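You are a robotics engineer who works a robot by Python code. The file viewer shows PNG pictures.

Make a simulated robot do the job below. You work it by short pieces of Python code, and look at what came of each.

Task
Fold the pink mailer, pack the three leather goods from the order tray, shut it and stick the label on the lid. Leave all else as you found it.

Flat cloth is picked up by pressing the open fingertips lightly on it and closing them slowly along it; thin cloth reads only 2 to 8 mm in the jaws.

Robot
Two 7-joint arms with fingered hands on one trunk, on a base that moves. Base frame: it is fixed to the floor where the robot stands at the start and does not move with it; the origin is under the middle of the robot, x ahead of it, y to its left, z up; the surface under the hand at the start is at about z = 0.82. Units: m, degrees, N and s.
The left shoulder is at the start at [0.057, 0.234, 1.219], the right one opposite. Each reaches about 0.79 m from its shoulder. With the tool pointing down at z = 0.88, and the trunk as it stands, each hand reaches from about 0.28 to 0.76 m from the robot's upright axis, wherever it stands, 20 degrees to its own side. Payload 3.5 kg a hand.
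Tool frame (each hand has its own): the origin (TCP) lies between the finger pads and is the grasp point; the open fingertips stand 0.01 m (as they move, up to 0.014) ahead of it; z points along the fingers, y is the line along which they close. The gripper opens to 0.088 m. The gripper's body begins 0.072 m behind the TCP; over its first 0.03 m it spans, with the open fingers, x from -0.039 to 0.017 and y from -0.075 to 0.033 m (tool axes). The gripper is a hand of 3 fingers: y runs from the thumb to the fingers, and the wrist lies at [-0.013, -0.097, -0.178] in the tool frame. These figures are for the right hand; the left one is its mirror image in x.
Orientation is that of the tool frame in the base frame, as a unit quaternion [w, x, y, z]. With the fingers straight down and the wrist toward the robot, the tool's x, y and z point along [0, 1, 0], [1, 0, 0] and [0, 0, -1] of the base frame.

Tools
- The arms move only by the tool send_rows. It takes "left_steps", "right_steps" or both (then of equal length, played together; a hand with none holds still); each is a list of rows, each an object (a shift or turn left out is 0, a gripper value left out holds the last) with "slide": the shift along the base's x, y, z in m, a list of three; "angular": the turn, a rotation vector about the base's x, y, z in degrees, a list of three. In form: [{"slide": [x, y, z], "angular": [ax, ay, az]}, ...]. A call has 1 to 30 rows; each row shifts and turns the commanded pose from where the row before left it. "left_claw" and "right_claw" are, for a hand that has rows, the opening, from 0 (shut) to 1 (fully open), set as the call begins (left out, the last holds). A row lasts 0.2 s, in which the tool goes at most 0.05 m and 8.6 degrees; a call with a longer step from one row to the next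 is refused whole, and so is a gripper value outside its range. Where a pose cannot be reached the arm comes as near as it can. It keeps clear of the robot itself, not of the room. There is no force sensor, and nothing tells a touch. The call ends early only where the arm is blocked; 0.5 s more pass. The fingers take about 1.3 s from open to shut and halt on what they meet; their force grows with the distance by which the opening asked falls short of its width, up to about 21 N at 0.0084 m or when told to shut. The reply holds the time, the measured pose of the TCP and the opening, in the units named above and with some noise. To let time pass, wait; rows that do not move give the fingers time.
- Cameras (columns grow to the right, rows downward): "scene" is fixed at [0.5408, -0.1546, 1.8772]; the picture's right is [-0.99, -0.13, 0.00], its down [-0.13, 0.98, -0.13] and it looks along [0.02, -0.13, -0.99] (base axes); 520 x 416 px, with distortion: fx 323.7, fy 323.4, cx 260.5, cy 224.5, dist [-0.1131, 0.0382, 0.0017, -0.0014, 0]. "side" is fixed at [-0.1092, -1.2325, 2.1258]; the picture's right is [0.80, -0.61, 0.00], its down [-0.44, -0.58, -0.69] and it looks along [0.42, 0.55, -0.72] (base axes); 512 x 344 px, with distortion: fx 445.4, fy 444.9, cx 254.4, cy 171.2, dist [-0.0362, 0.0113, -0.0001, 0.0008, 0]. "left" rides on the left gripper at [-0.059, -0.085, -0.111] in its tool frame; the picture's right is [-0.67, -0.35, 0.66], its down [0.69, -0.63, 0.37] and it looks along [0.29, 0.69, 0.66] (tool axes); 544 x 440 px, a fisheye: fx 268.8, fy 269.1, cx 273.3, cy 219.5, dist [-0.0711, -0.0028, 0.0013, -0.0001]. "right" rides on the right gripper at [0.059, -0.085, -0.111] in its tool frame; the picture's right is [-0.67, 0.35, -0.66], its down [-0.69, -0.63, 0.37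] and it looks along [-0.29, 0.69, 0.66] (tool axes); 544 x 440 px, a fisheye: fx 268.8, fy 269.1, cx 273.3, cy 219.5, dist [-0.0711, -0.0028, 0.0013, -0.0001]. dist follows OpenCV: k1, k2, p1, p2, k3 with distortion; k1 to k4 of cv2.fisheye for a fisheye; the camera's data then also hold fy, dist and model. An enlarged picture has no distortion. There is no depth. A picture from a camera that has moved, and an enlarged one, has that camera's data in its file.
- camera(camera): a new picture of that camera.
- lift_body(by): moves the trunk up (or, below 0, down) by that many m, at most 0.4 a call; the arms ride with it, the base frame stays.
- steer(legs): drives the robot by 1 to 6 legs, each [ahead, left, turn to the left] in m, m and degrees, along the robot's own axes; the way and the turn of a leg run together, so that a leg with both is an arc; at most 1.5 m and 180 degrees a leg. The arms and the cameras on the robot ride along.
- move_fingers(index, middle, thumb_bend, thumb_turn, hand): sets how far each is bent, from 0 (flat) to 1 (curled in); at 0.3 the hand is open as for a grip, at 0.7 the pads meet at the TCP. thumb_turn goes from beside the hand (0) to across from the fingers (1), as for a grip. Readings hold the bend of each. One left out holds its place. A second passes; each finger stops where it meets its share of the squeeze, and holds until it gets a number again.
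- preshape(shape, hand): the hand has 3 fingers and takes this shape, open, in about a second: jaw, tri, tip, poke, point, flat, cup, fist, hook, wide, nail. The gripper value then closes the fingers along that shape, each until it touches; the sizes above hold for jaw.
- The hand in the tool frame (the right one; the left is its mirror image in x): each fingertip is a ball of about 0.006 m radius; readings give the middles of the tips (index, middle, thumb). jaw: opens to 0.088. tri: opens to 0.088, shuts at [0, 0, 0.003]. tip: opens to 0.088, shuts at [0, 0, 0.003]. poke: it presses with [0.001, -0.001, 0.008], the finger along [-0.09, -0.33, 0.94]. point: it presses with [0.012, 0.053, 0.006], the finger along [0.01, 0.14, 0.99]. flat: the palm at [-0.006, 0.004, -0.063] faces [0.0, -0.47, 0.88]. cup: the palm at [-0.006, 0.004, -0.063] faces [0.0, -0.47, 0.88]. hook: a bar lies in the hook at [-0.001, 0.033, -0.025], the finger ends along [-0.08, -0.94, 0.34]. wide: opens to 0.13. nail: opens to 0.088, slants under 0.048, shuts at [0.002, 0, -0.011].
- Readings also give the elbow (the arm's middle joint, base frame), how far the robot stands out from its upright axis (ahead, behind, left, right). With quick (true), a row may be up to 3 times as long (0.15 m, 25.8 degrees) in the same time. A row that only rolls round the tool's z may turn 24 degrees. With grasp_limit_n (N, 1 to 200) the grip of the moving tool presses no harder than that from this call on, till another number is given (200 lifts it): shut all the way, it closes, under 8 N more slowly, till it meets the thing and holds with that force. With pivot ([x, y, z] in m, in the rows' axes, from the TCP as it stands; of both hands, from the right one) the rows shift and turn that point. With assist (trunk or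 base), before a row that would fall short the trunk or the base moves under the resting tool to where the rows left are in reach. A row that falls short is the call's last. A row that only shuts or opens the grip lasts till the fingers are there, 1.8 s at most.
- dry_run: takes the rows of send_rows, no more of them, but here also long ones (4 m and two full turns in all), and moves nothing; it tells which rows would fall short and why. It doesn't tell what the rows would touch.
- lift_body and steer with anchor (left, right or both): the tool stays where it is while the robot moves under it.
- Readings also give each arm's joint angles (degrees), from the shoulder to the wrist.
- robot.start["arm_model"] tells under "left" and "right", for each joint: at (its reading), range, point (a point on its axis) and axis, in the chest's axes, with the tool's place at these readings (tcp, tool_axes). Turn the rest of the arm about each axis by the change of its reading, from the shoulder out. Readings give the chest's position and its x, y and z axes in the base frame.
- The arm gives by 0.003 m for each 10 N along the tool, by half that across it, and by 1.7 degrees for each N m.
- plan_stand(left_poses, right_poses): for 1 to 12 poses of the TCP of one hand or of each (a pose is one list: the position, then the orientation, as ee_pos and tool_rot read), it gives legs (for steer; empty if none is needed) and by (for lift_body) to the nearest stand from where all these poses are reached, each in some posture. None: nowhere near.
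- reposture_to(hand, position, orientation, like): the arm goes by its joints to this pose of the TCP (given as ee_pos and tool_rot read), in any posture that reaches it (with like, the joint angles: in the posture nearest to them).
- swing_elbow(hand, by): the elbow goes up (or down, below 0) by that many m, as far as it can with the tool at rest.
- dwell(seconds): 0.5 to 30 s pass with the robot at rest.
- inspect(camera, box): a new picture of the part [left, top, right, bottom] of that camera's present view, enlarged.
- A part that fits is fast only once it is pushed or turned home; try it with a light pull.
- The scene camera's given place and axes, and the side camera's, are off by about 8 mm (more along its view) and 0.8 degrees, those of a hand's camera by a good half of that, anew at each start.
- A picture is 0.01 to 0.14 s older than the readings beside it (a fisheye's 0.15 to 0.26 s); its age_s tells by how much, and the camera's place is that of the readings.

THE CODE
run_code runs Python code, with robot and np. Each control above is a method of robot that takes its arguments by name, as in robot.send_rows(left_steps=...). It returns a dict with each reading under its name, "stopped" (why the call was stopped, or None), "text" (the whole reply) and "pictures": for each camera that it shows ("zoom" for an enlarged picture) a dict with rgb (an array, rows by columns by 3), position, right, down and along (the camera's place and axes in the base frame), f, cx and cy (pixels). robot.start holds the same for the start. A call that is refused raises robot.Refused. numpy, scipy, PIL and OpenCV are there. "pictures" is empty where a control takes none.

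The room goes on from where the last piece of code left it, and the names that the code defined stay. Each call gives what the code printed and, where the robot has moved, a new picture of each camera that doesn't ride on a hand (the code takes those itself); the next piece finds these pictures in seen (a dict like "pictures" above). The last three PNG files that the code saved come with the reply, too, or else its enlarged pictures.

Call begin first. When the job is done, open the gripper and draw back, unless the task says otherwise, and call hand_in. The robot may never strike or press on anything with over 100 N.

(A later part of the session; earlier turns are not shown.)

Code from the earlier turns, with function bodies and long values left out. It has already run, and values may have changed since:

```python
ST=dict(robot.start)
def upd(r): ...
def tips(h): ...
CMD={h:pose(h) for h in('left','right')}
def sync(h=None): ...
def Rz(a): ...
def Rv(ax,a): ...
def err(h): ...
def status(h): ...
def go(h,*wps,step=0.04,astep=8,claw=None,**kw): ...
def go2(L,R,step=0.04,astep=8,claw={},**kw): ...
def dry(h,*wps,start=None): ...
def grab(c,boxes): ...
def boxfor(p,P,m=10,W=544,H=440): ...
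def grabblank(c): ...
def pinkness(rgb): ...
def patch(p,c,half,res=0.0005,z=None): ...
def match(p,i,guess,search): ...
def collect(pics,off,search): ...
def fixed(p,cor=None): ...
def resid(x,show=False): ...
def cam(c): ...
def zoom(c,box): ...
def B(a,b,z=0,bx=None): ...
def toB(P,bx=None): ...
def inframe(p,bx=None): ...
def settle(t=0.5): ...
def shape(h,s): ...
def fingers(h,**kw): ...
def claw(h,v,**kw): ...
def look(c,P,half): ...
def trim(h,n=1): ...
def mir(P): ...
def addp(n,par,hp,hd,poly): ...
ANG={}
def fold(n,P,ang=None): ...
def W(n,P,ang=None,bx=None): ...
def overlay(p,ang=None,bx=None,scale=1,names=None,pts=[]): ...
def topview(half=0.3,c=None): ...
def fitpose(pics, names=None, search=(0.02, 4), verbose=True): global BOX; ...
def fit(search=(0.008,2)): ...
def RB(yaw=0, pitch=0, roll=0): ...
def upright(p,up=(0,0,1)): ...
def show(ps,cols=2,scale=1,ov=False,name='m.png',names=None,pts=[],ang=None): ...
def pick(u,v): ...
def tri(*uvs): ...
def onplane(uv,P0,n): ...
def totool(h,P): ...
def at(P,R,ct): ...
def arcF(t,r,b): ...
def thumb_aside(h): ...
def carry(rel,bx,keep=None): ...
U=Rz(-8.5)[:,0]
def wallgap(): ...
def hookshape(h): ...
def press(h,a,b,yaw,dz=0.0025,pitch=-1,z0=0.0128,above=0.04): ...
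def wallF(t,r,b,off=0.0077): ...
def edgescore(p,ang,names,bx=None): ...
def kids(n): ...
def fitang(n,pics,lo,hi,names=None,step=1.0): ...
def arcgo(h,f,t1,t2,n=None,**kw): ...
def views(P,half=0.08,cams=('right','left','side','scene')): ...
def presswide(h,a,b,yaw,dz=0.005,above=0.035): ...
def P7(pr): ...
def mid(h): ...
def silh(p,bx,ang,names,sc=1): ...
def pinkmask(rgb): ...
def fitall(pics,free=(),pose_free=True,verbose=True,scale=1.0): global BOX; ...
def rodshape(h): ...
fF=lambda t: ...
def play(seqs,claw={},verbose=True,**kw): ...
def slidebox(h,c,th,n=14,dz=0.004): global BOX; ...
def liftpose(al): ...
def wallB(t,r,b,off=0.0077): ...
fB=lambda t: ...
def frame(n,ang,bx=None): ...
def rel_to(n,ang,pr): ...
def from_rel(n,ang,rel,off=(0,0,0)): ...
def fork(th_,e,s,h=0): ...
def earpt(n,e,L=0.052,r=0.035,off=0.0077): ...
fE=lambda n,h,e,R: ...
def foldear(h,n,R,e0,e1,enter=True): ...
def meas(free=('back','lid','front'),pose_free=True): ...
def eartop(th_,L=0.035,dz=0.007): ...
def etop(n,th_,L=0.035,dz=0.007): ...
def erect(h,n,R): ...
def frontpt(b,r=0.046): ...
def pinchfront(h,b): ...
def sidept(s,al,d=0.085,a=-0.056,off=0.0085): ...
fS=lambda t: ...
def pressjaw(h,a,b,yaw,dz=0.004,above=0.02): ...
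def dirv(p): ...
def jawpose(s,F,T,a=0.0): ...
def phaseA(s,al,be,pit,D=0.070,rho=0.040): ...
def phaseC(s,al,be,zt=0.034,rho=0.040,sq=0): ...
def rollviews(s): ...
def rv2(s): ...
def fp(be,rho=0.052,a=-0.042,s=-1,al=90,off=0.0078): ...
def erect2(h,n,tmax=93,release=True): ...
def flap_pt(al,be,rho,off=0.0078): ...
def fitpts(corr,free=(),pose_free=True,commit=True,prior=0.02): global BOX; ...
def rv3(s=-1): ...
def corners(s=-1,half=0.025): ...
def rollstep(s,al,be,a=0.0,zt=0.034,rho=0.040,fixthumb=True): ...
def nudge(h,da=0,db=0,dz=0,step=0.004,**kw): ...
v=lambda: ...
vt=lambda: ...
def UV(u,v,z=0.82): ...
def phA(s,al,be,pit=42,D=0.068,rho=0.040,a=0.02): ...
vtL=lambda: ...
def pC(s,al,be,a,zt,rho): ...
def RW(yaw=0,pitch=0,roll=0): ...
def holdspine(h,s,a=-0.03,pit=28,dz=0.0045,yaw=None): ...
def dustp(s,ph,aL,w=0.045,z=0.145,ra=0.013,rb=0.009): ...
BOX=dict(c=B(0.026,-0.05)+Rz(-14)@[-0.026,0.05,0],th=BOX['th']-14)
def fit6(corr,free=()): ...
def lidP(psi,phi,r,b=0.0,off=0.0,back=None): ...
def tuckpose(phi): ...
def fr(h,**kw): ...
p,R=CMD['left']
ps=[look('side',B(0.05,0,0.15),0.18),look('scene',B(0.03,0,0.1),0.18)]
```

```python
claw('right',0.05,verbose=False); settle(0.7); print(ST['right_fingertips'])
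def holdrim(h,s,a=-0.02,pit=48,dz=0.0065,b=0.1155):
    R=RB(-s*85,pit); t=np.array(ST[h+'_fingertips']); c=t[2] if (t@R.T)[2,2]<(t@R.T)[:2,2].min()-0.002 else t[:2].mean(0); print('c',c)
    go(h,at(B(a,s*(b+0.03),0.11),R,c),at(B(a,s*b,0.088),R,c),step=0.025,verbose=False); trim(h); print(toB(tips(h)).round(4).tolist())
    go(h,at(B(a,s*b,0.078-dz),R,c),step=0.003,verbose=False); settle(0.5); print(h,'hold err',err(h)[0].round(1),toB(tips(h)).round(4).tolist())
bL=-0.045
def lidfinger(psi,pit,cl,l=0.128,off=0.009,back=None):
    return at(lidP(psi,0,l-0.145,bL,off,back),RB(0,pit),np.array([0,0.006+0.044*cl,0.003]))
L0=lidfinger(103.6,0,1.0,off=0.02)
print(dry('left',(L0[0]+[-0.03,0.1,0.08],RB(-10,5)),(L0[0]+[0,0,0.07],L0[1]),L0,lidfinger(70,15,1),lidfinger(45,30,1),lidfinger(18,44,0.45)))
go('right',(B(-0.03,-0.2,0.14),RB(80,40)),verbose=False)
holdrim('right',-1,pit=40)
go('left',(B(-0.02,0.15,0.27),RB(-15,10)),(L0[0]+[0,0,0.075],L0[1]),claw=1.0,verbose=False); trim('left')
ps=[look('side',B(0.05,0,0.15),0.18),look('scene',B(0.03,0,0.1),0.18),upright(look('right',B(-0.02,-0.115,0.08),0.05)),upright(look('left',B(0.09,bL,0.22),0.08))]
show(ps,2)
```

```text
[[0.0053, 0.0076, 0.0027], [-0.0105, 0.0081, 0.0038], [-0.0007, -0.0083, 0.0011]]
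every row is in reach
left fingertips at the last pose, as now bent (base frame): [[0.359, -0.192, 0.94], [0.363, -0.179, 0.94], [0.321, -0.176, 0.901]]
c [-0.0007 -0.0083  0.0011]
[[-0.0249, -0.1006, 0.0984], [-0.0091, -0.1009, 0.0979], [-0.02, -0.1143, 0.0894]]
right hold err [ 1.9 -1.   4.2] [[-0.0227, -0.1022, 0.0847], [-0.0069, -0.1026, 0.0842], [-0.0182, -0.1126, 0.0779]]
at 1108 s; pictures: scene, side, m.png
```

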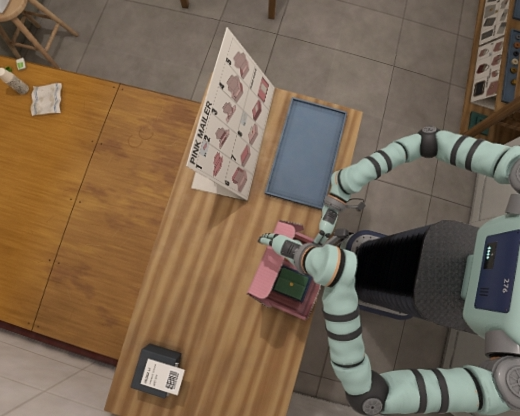

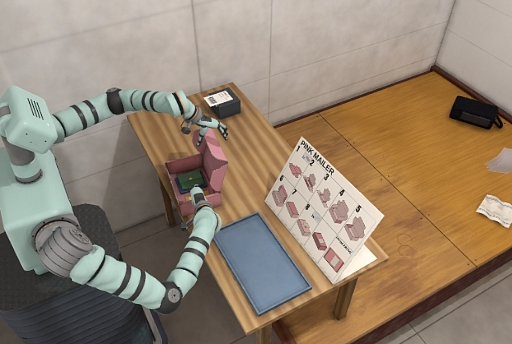

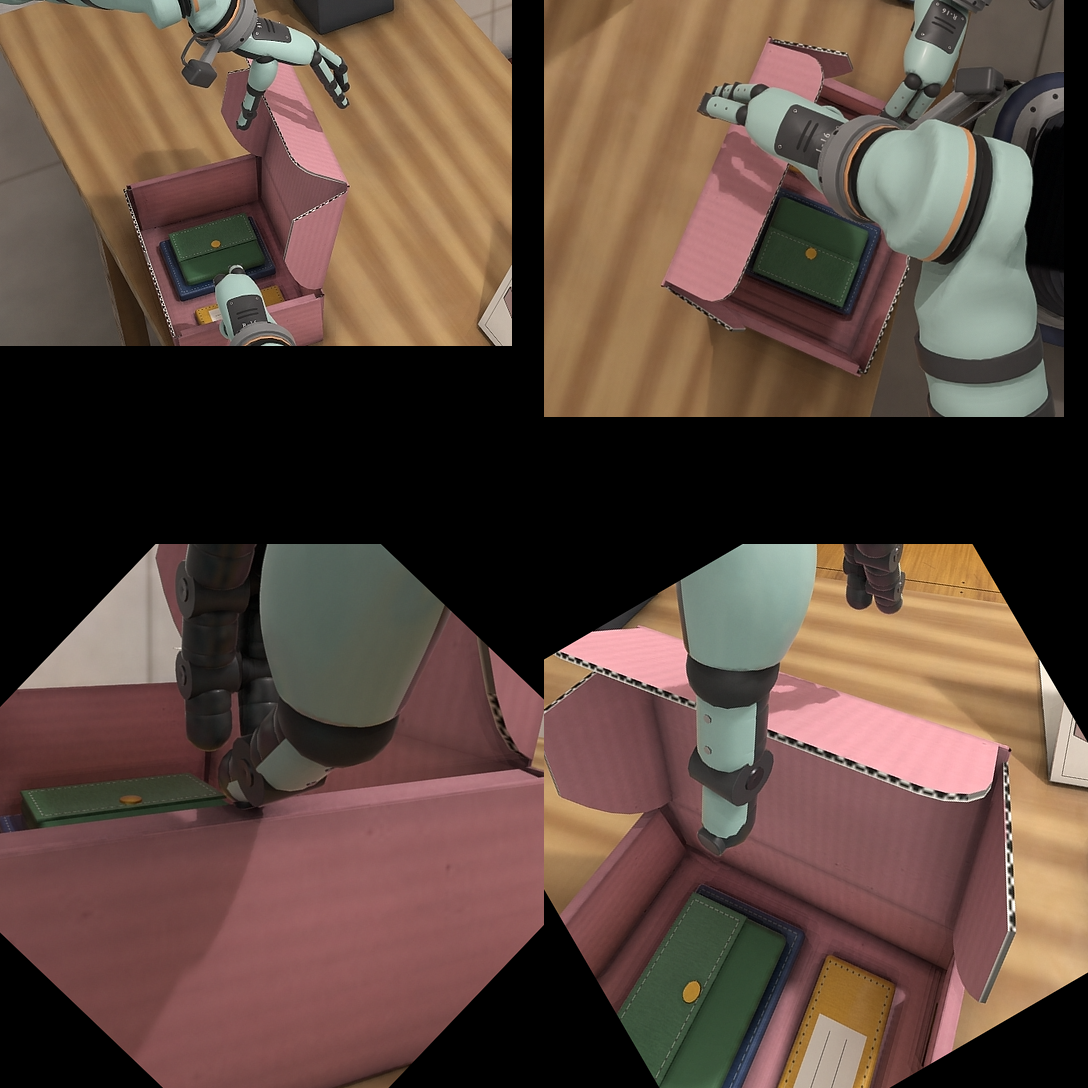

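```python
go('right',(CMD['right'][0]+[0,0,0.022],None),step=0.005,verbose=False); nudge('right',db=-0.03,step=0.015)
claw('right',0.25,verbose=False); settle(0.7); t=np.array(ST['right_fingertips']); c=t[:2].mean(0); print(t)
R=RB(88,42)
go('right',at(B(-0.02,-0.1165,0.10),R,c),at(B(-0.02,-0.1165,0.088),R,c),step=0.015,verbose=False); trim('right'); print(toB(tips('right')).round(4).tolist())
go('right',at(B(-0.02,-0.1165,0.072),R,c),step=0.003,verbose=False); settle(0.5); print(err('right')[0].round(1),toB(tips('right')).round(4).tolist())
ps=[look('scene',B(-0.02,-0.115,0.08),0.06),upright(look('right',B(-0.02,-0.115,0.08),0.05)),upright(look('left',B(-0.02,-0.115,0.09),0.05)),look('side',B(0.0,-0.1,0.08),0.1)]
show(ps,2)
```

```text
[[ 0.005   0.0176  0.0035]
 [-0.0097  0.0175  0.0043]
 [-0.0003 -0.0181  0.004 ]]
[[-0.0259, -0.1166, 0.0875], [-0.0112, -0.1167, 0.0869], [-0.0214, -0.1429, 0.0632]]
[ 2.2 -1.9 -0.6] [[-0.0247, -0.1177, 0.0718], [-0.01, -0.1178, 0.0712], [-0.0202, -0.144, 0.0475]]
at 1116 s; pictures: scene, side, m.png
```

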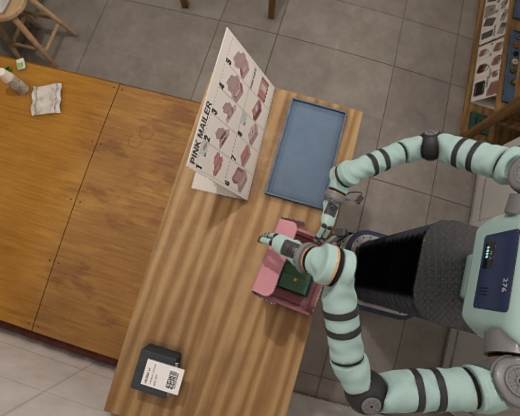

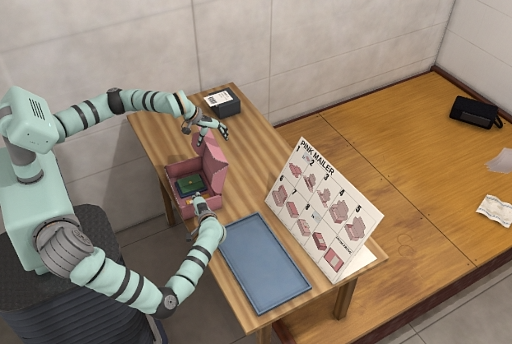

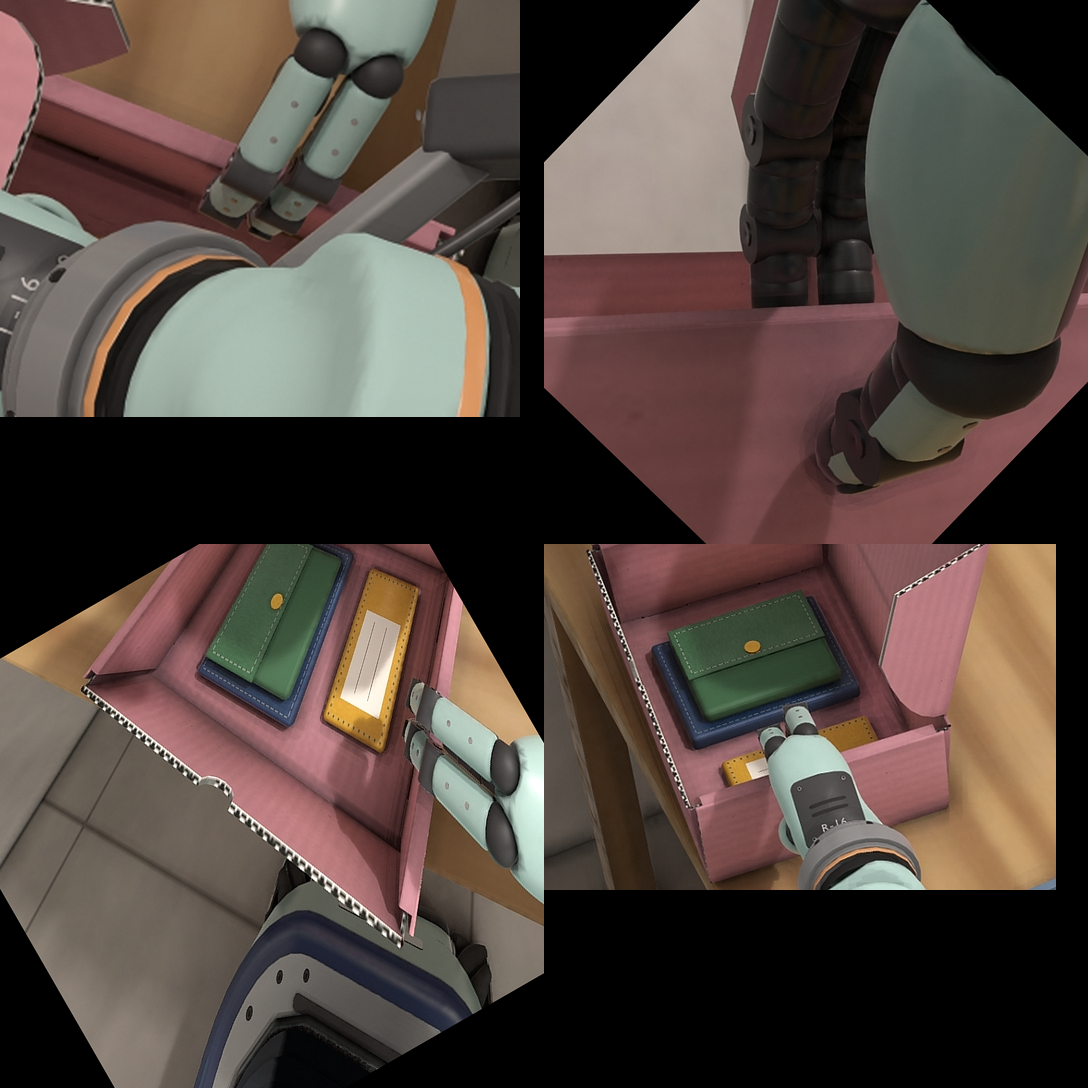

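```python
go('right',(CMD['right'][0]+[0,0,0.05],None),step=0.006,verbose=False); nudge('right',db=-0.05,step=0.02)
go('left',(CMD['left'][0]+Rz(BOX['th'])@[-0.04,0.2,0.01],RB(-15,10)),verbose=False)
BOX['c']=B(0,-0.017)
ps=meas(('back','lid','tuck','dustL','dustR'))
ps=[look('side',B(0.05,0,0.15),0.18),look('scene',B(0.03,0,0.1),0.18)]
show(ps,2,ov=True,names=['lid','tuck','dustL','dustR','front','spineL','spineR']); print([round(float(B(-0.075,b)@U-0.338),3) for b in(-0.115,0.115)])
```

```text
box [ 0.4056 -0.1665] -14.9 {'back': np.float64(83.0), 'lid': np.float64(-6.7), 'tuck': np.float64(70.3), 'dustL': np.float64(81.9), 'dustR': np.float64(78.0)}
[0.0, 0.026]
at 1122 s; pictures: scene, side, m.png
```

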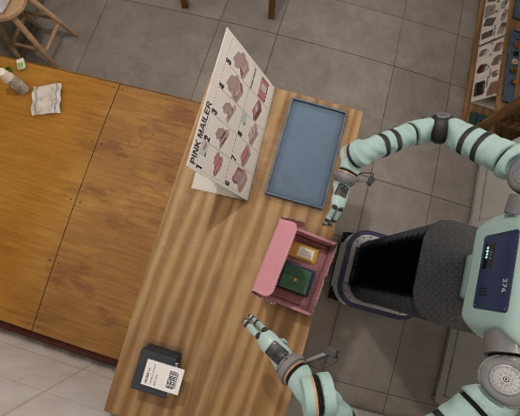

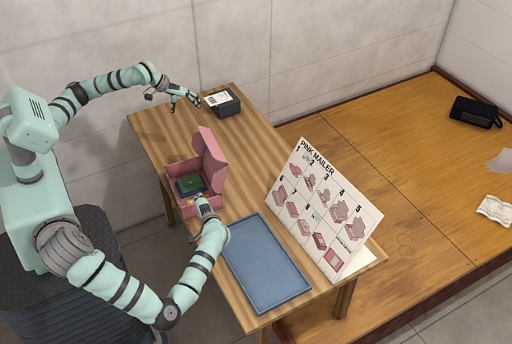

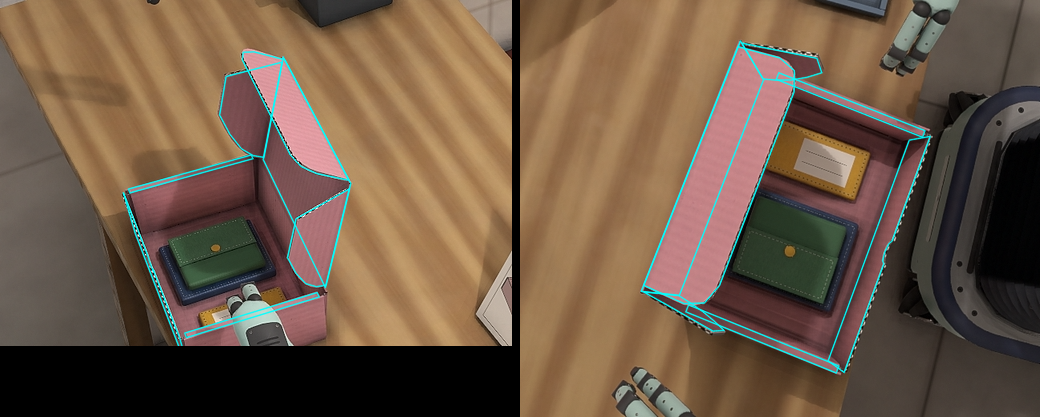

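```python
R=RB(88,42)
go('right',at(B(-0.02,-0.115,0.11),R,c),at(B(-0.02,-0.115,0.086),R,c),step=0.015,verbose=False); trim('right'); print(toB(tips('right')).round(4).tolist())
go('left',(B(-0.06,0.06,0.26),RB(-15,10)),verbose=False)
ps=[look('scene',B(-0.02,-0.115,0.08),0.06),upright(look('right',B(-0.02,-0.115,0.08),0.05)),upright(look('left',B(-0.02,-0.115,0.08),0.05)),look('side',B(0.0,-0.1,0.08),0.1)]
show(ps,2,ov=True,names=['spineR'])
```

```text
[[-0.0261, -0.1136, 0.0854], [-0.0114, -0.1136, 0.0849], [-0.0214, -0.14, 0.0612]]
at 1126 s; pictures: scene, side, m.png
```

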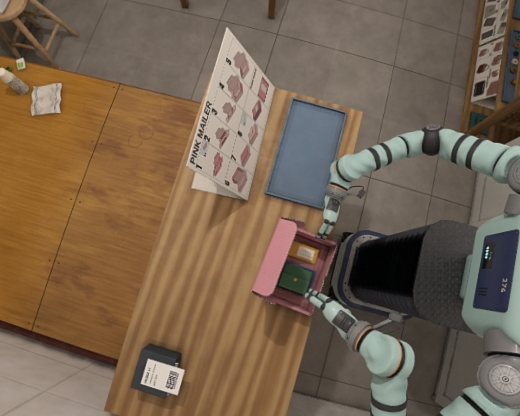

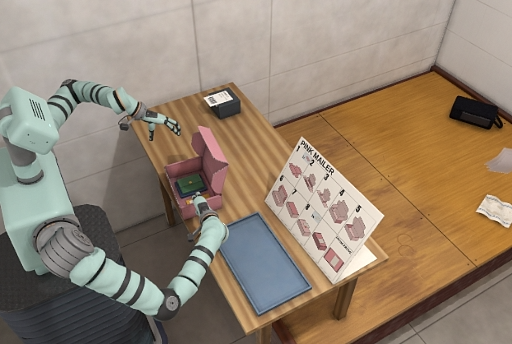

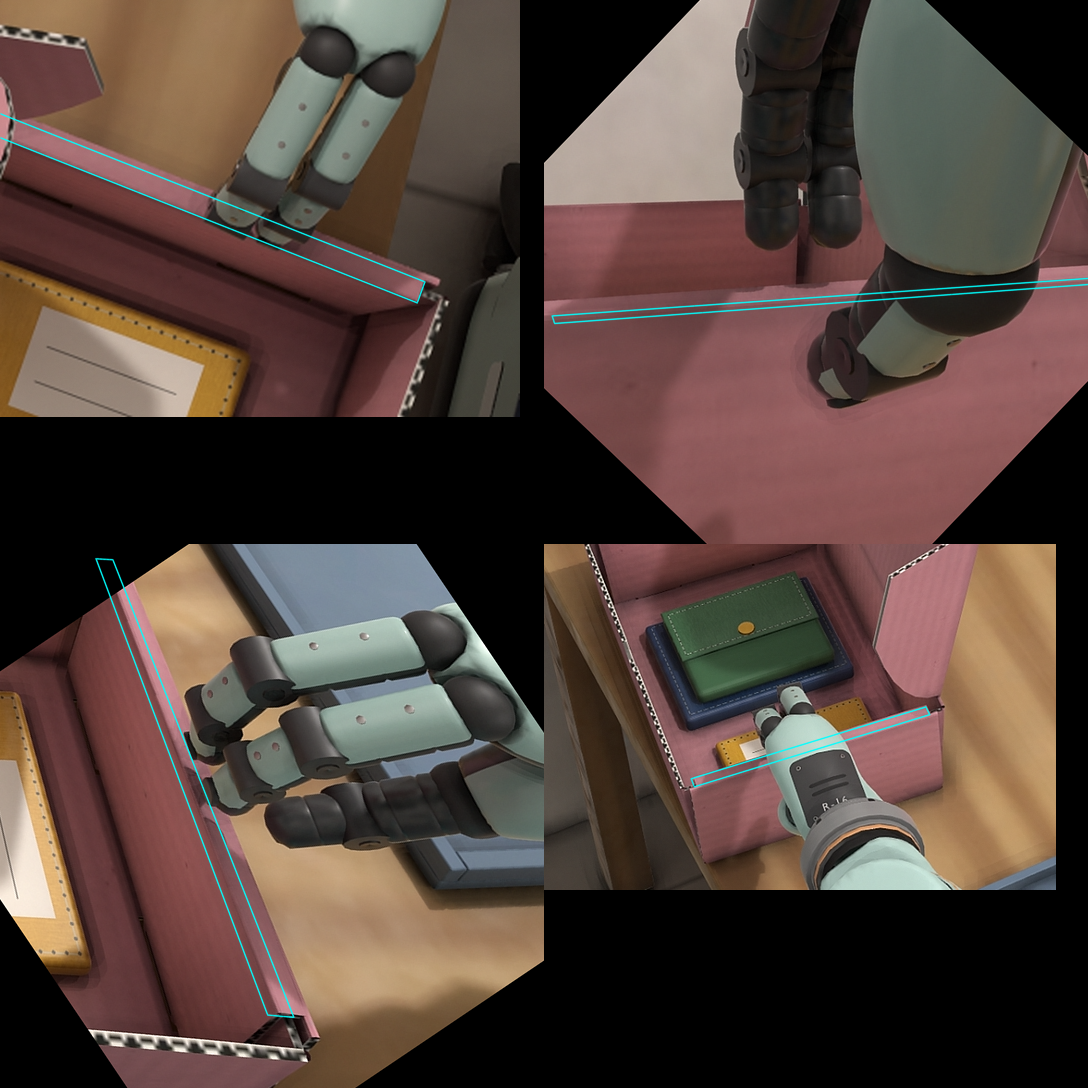

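```python
nudge('right',db=-0.0025)
for i in range(6):
    nudge('right',dz=-0.004 if i<2 else -0.002,step=0.002); settle(0.5); e=err('right')[0]; print(e.round(1),toB(tips('right'))[:2].round(4).tolist())
    if e[2]>4.5: break
ps=[look('scene',B(-0.02,-0.115,0.08),0.06),upright(look('right',B(-0.02,-0.115,0.08),0.05)),upright(look('left',B(-0.02,-0.115,0.08),0.05)),look('side',B(0.0,-0.1,0.08),0.1)]
show(ps,2,ov=True,names=['spineR'])
```

```text
[2.5 1.1 0.7] [[-0.0253, -0.1158, 0.083], [-0.0106, -0.1158, 0.0824]]
[ 2.8  0.9 -0.2] [[-0.025, -0.1159, 0.0781], [-0.0103, -0.1159, 0.0775]]
[ 1.9 -1.3  0. ] [[-0.0252, -0.119, 0.0767], [-0.0108, -0.1177, 0.0773]]
[ 2.9 -1.2  2.4] [[-0.0243, -0.1187, 0.0771], [-0.0106, -0.1177, 0.0765]]
[ 2.4 -0.   5.4] [[-0.0251, -0.1177, 0.0782], [-0.0109, -0.1171, 0.079]]
at 1132 s; pictures: scene, side, m.png
```

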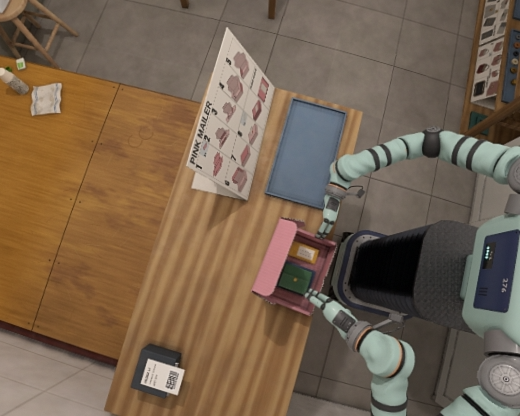

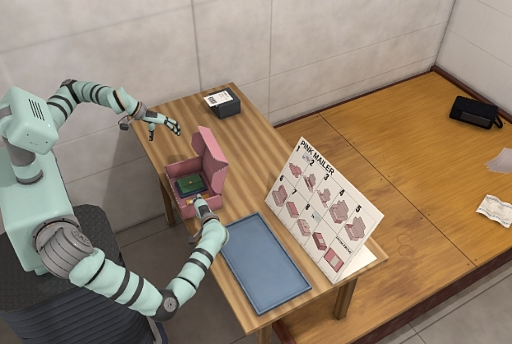

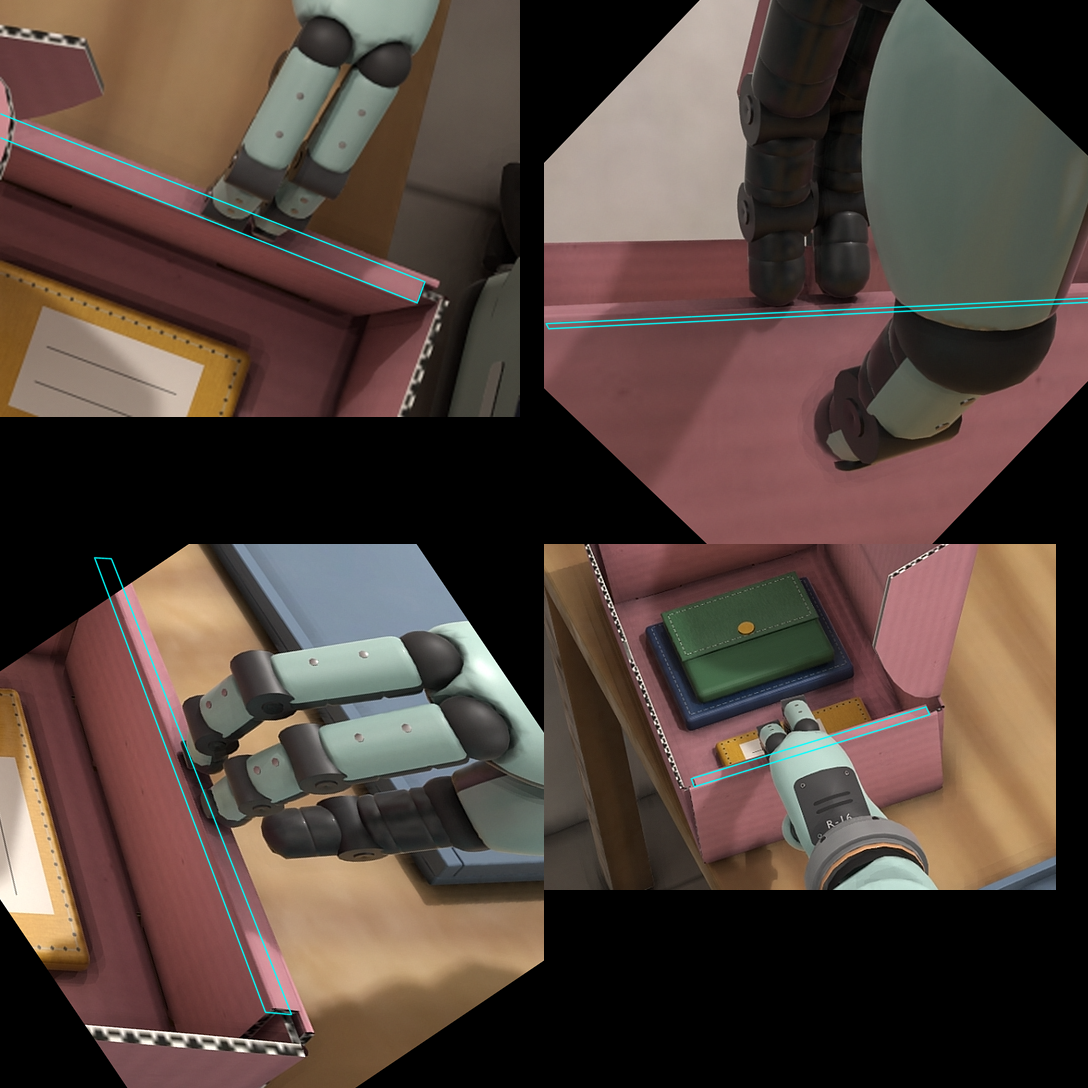

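```python
ANG['back']=85
L0=lidfinger(103,0,1.0,off=0.022)
go('left',(B(0.0,0.0,0.29),RB(-5,5)),(L0[0]+[0,0,0.075],L0[1]),verbose=False); trim('left'); go('left',L0,step=0.015,verbose=False)
a=look('side',B(0.05,0,0.15),0.18)
go('left',*[lidfinger(ps_,np.interp(ps_,[45,70,103],[30,15,0]),1.0,back=np.interp(ps_,[60,100],[89,85])) for ps_ in (100,92,84,76,68,61)],step=0.012,astep=4)
def dv(): return [look('scene',B(0.055,-0.108,0.08),0.05),look('scene',B(0.055,0.108,0.08),0.05)]
ps=[a,look('side',B(0.03,0,0.12),0.18)]+dv()
show(ps,2)
```

```text
left pos [ 0.3724 -0.2039  0.9945] err mm [ 4.3 -0.8  4.8] deg [-0.2 -0.4  0.8] w 0.0853 bend [0.31, 0.3, 0.3, 0.97] q [61.4, 43.6, -60.5, 126.3, 49.3, -109.2, 113.6]
at 1139 s; pictures: scene, side, m.png
```

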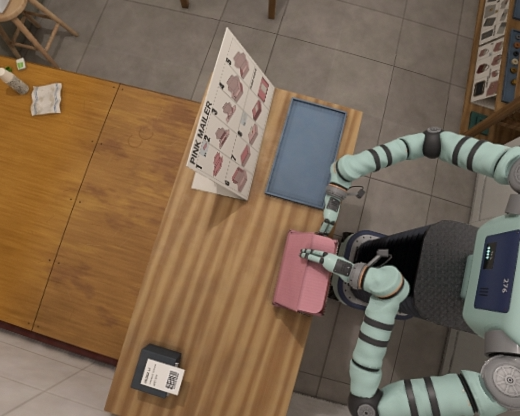

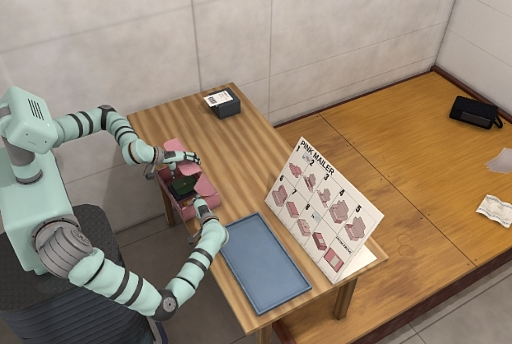

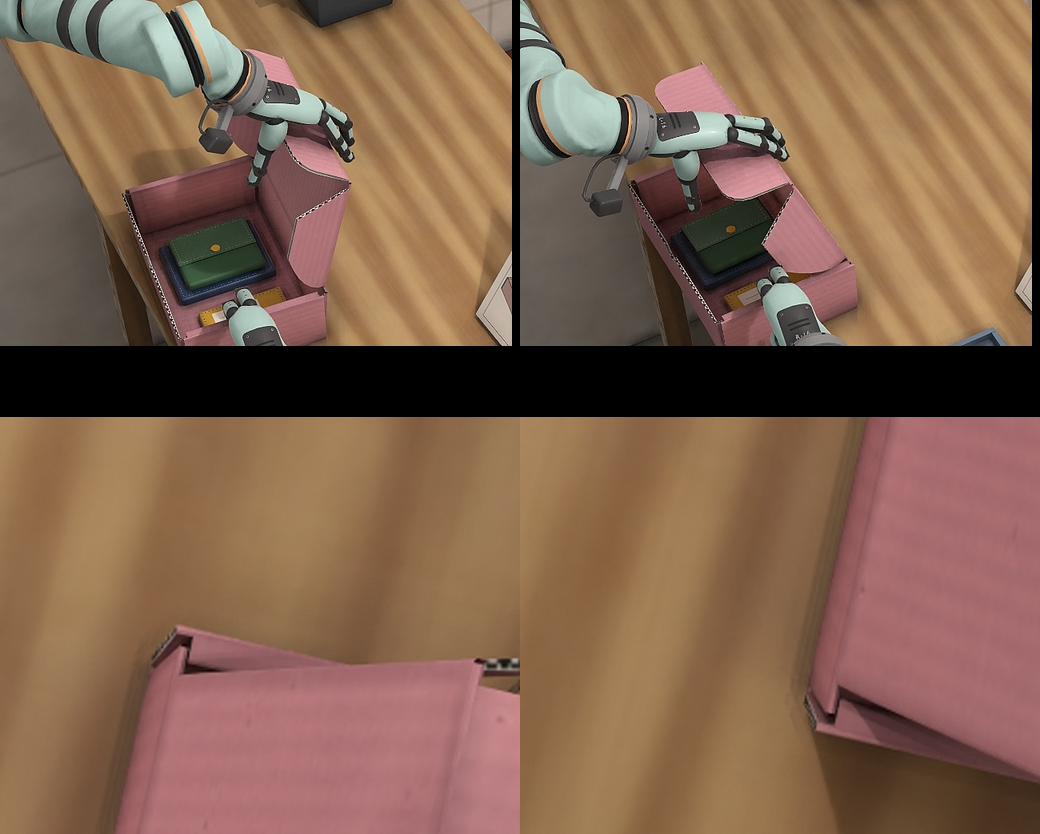

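```python
BOX=dict(c=B(-0.02,-0.115)+Rz(-4.5)@[0.02,0.115,0],th=-4.5); ANG.update(back=90,lid=28)
ps=meas(('back','lid','tuck','dustL','dustR')); print([round(float(B(-0.075,b)@U-0.338),3) for b in(-0.115,0.115)])
ps=[look('side',B(0.04,-0.108,0.09),0.06),upright(look('right',B(0.055,-0.108,0.08),0.04)),look('scene',B(0.0,0,0.1),0.17),cam('left')]
show(ps,2,name='a.png'); show(ps,2,ov=True,names=['lid','tuck','dustL','dustR','front','spineL','spineR']); status('left'); status('right')
```

```text
box [ 0.3878 -0.1607] -6.3 {'back': np.float64(90.1), 'lid': np.float64(21.2), 'tuck': np.float64(64.7), 'dustL': np.float64(81.9), 'dustR': np.float64(86.5)}
[-0.001, -0.01]
left pos [ 0.3724 -0.2039  0.9945] err mm [ 4.3 -0.8  4.8] deg [-0.2 -0.4  0.8] w 0.0853 bend [0.31, 0.3, 0.3, 0.97] q [61.4, 43.6, -60.5, 126.3, 49.3, -109.2, 113.6]
right pos [ 0.3502 -0.2904  0.8872] err mm [ 1.  -1.2  4. ] deg [ 0.5 -1.2  0.1] w 0.0214 bend [0.59, 0.6, 0.6, 1.0] q [35.0, 32.2, -36.4, 84.5, 132.2, -53.4, -66.1]
at 1139 s; pictures: a.png, m.png
```

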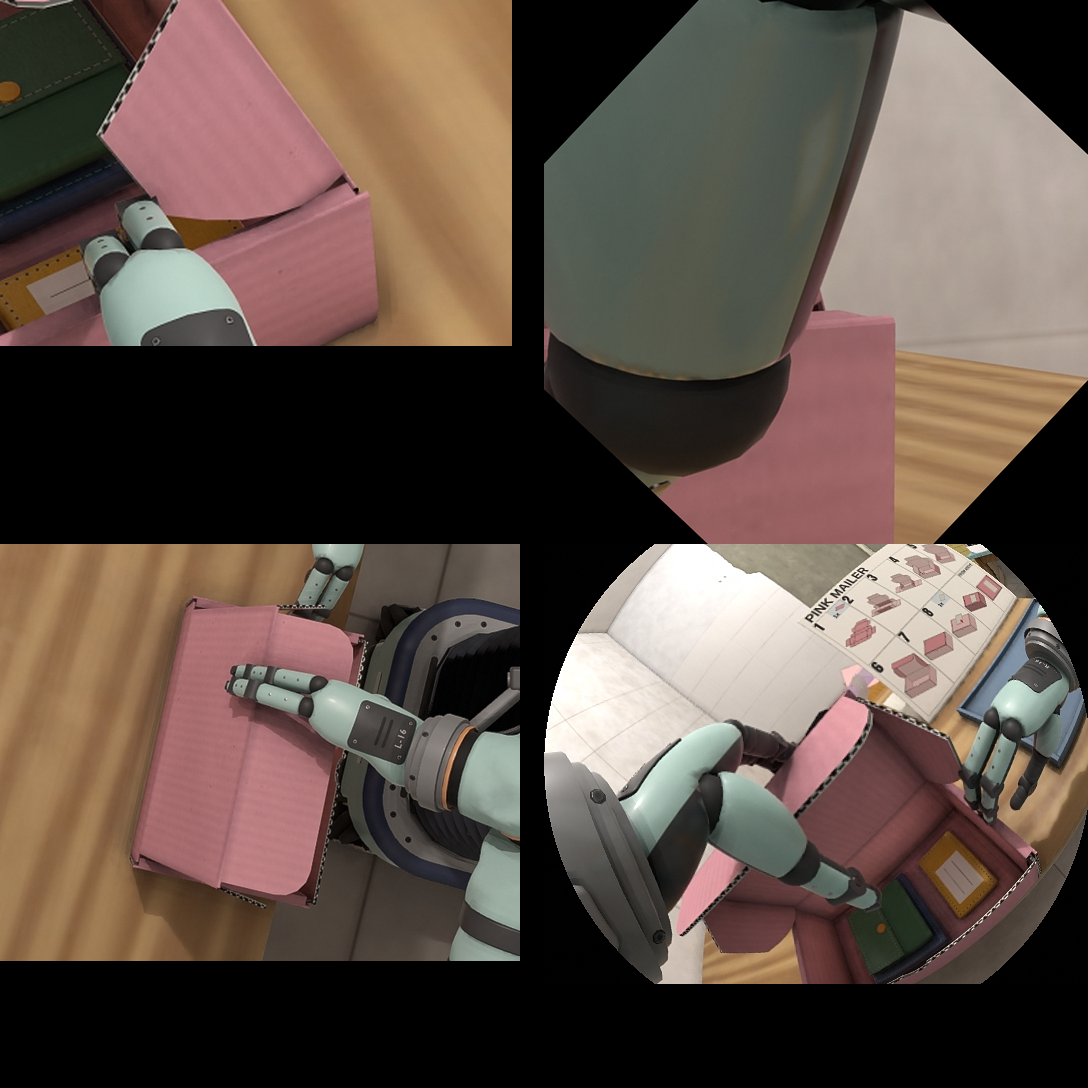

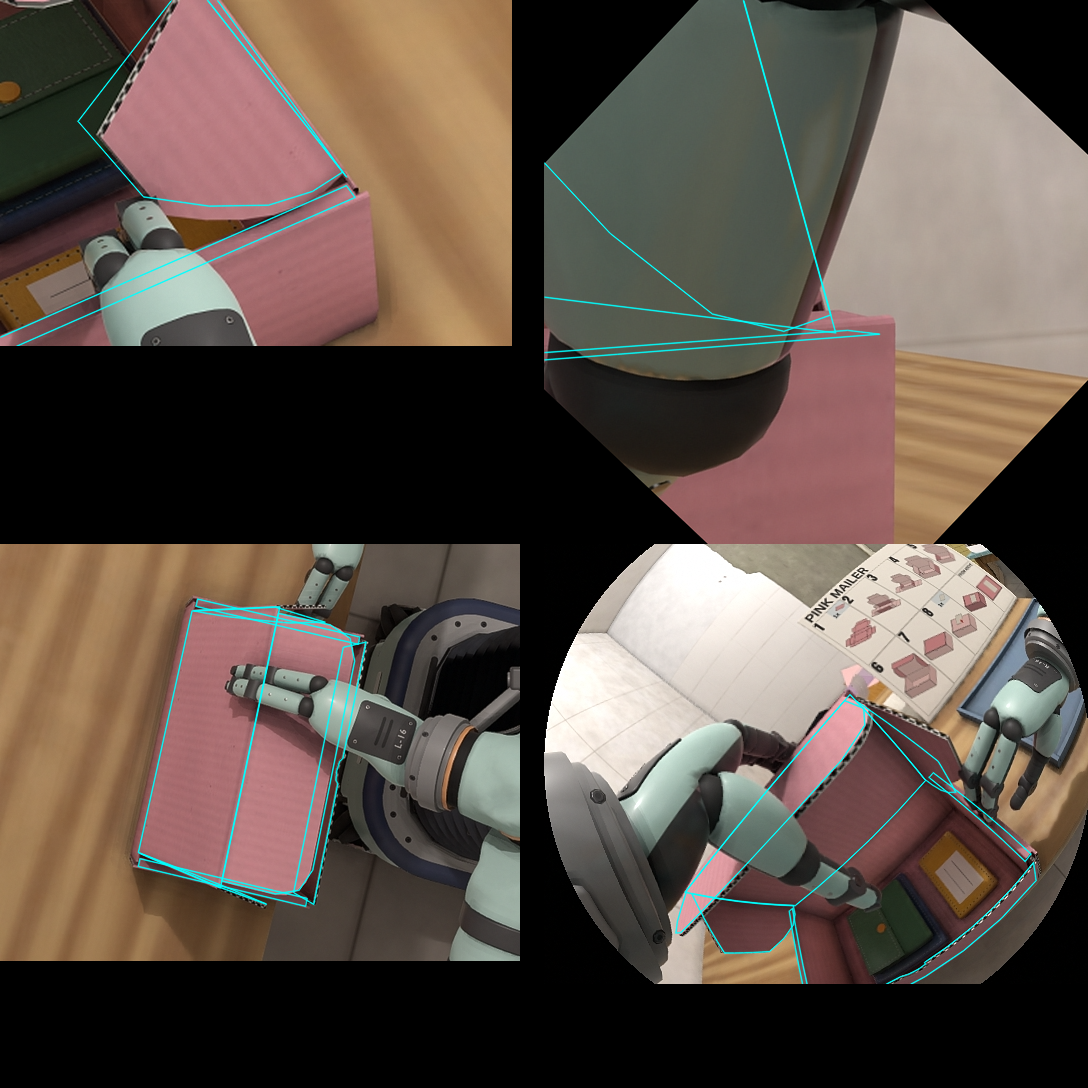

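```python
p,R=CMD['left']; d=Rz(BOX['th'])@[1,0,0]
go('left',(p+d*0.02+[0,0,0.008],R),(p+d*0.05+[0,0,0.02],R),(p+d*0.07+[0,0,0.03],R),(p+d*0.075+[0,0,0.11],R),step=0.012,verbose=False)
go('left',(B(-0.02,0.15,0.27),RB(-40,15)),(B(-0.02,0.22,0.17),RB(-75,40)),verbose=False)
go('right',(CMD['right'][0]+[0,0,0.02],None),step=0.003,verbose=False); go('right',(CMD['right'][0]+[0,0,0.02],None),(B(-0.02,-0.22,0.16),RB(80,45)),step=0.02,verbose=False)
claw('left',0.06,verbose=False); claw('right',0.06,verbose=False); settle(0.7); print(ST['left_fingertips'],ST['right_fingertips'])
ANG.update(back=86,lid=0,tuck=69,dustR=78)
ps=meas(('back','lid','tuck','dustL','dustR')); print([round(float(B(-0.075,b)@U-0.338),3) for b in(-0.115,0.115)])
ps=[look('side',B(0.05,0,0.15),0.18),look('scene',B(0.03,0,0.1),0.18)]
show(ps,2,ov=True,names=['lid','tuck','dustL','dustR','front','spineL','spineR'])
```

```text
[[-0.0048, 0.008, 0.004], [0.0088, 0.0079, 0.0032], [-0.0002, -0.0089, 0.002]] [[0.0048, 0.0086, 0.0041], [-0.0087, 0.0085, 0.004], [-0.0005, -0.0089, 0.0019]]
box [ 0.3878 -0.1609] -6.2 {'back': np.float64(89.3), 'lid': np.float64(3.5), 'tuck': np.float64(70.5), 'dustL': np.float64(82.2), 'dustR': np.float64(78.6)}
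[-0.001, -0.01]
at 1155 s; pictures: scene, side, m.png
```

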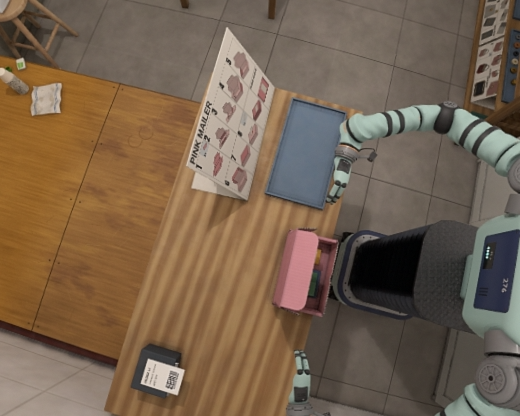

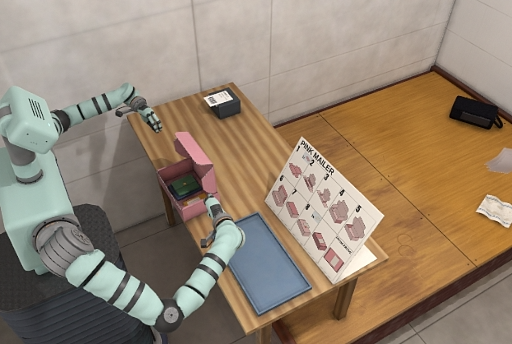

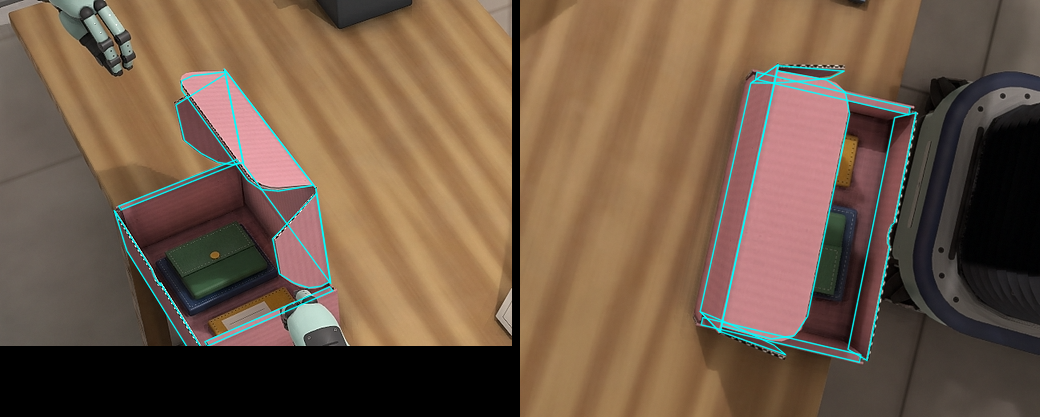

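```python
RL=RB(-85,50); RR=RB(85,50)
def sq(psi,b,l=0.092,w=0.033,back=None): return (lidP(psi,0,l-0.145,b,-w,back),RL),(lidP(psi,0,l-0.145,-b,-w,back),RR)
def both(lst,**kw): return go2([x[0] for x in lst],[x[1] for x in lst],**kw)
print(dry('left',sq(87,0.15)[0],sq(87,0.117)[0],sq(35,0.117)[0])); print(dry('right',sq(87,0.15)[1],sq(87,0.117)[1],sq(35,0.117)[1]))
both([sq(87,0.17),sq(87,0.14)],step=0.025,verbose=False); trim('left'); trim('right')
both([sq(87,0.117)],step=0.005)
ps=[look('scene',B(0.04,-0.108,0.15),0.06),look('scene',B(0.04,0.108,0.15),0.06),upright(look('right',B(0.04,-0.108,0.12),0.08)),upright(look('left',B(0.04,0.108,0.12),0.08))]
show(ps,2,ov=True,names=['spineL','spineR'])
```

```text
every row is in reach
left fingertips at the last pose, as now bent (base frame): [[0.378, -0.052, 0.919], [0.392, -0.053, 0.919], [0.383, -0.041, 0.906]]
every row is in reach
right fingertips at the last pose, as now bent (base frame): [[0.355, -0.265, 0.916], [0.368, -0.267, 0.917], [0.357, -0.278, 0.905]]
left pos [ 0.4355 -0.0484  0.9784] err mm [-1.8  0.2  0.3] deg [-0.6 -0.2  0.3] w 0.0061 bend [0.69, 0.69, 0.67, 1.0] q [36.7, 33.0, 4.9, 64.9, 150.5, -108.9, -44.9]
right pos [ 0.4141 -0.282   0.978 ] err mm [ 2.1 -0.8 -0.1] deg [-0.2 -0.2  0.3] w 0.0045 bend [0.67, 0.7, 0.68, 1.0] q [47.4, 23.7, -25.2, 69.4, 139.7, -72.4, -58.7]
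at 1159 s; pictures: scene, side, m.png
```

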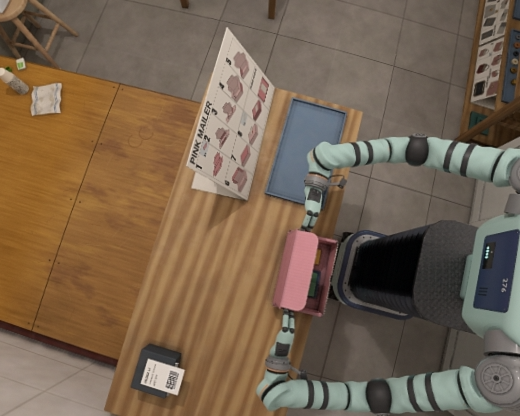

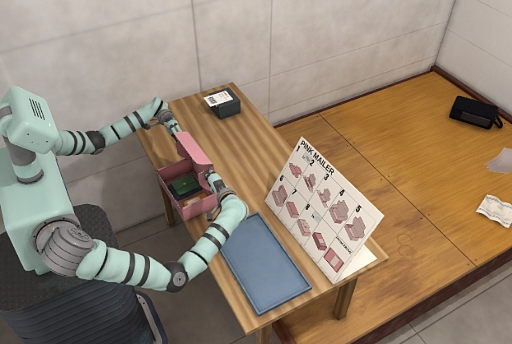

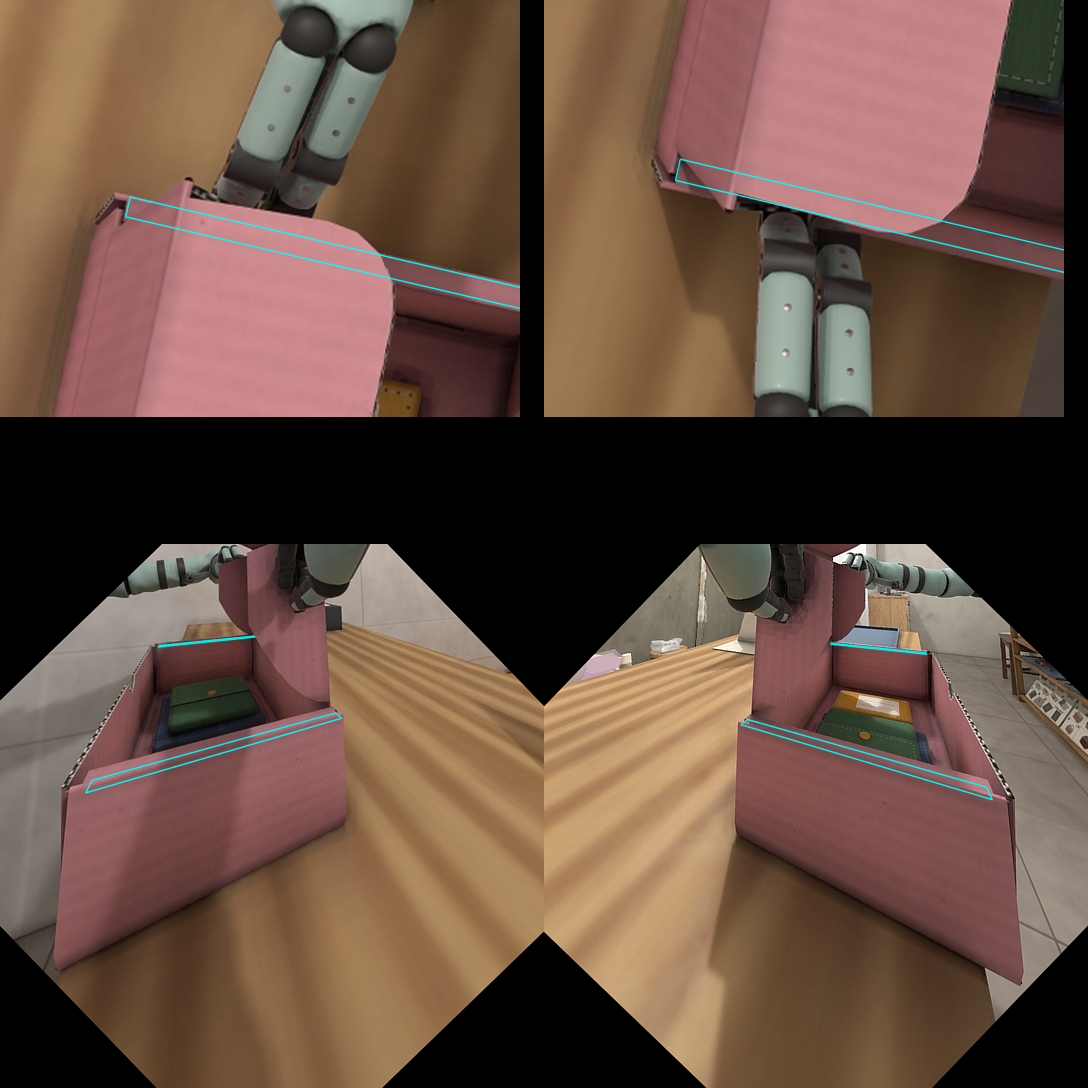

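```python
both([sq(p,0.117,back=90) for p in (82,76,70,64,58,53)],step=0.008)
ANG.update(back=90,lid=35,dustL=100,dustR=100)
ps=meas(('lid',),pose_free=True)
ps=[look('side',B(0.02,0,0.12),0.16),look('scene',B(0.0,0,0.1),0.17),upright(look('right',B(0.03,-0.108,0.10),0.07)),upright(look('left',B(0.03,0.108,0.10),0.07))]
show(ps,2,ov=True,names=['spineL','spineR','lid'])
```

```text
left pos [ 0.3908 -0.0439  0.9407] err mm [-2.  -0.2 -0.9] deg [-0.6 -0.2  0.3] w 0.006 bend [0.69, 0.68, 0.67, 1.0] q [26.6, 30.4, 7.5, 74.2, 148.8, -108.6, -45.8]
right pos [ 0.3672 -0.2761  0.9421] err mm [-0.2  0.2  0.5] deg [-0.2 -0.2 -0. ] w 0.0046 bend [0.67, 0.68, 0.68, 1.0] q [37.8, 24.3, -25.8, 79.1, 135.8, -69.0, -60.2]
box [ 0.3869 -0.1579] -6.8 {'lid': np.float64(7.6)}
at 1162 s; pictures: scene, side, m.png
```

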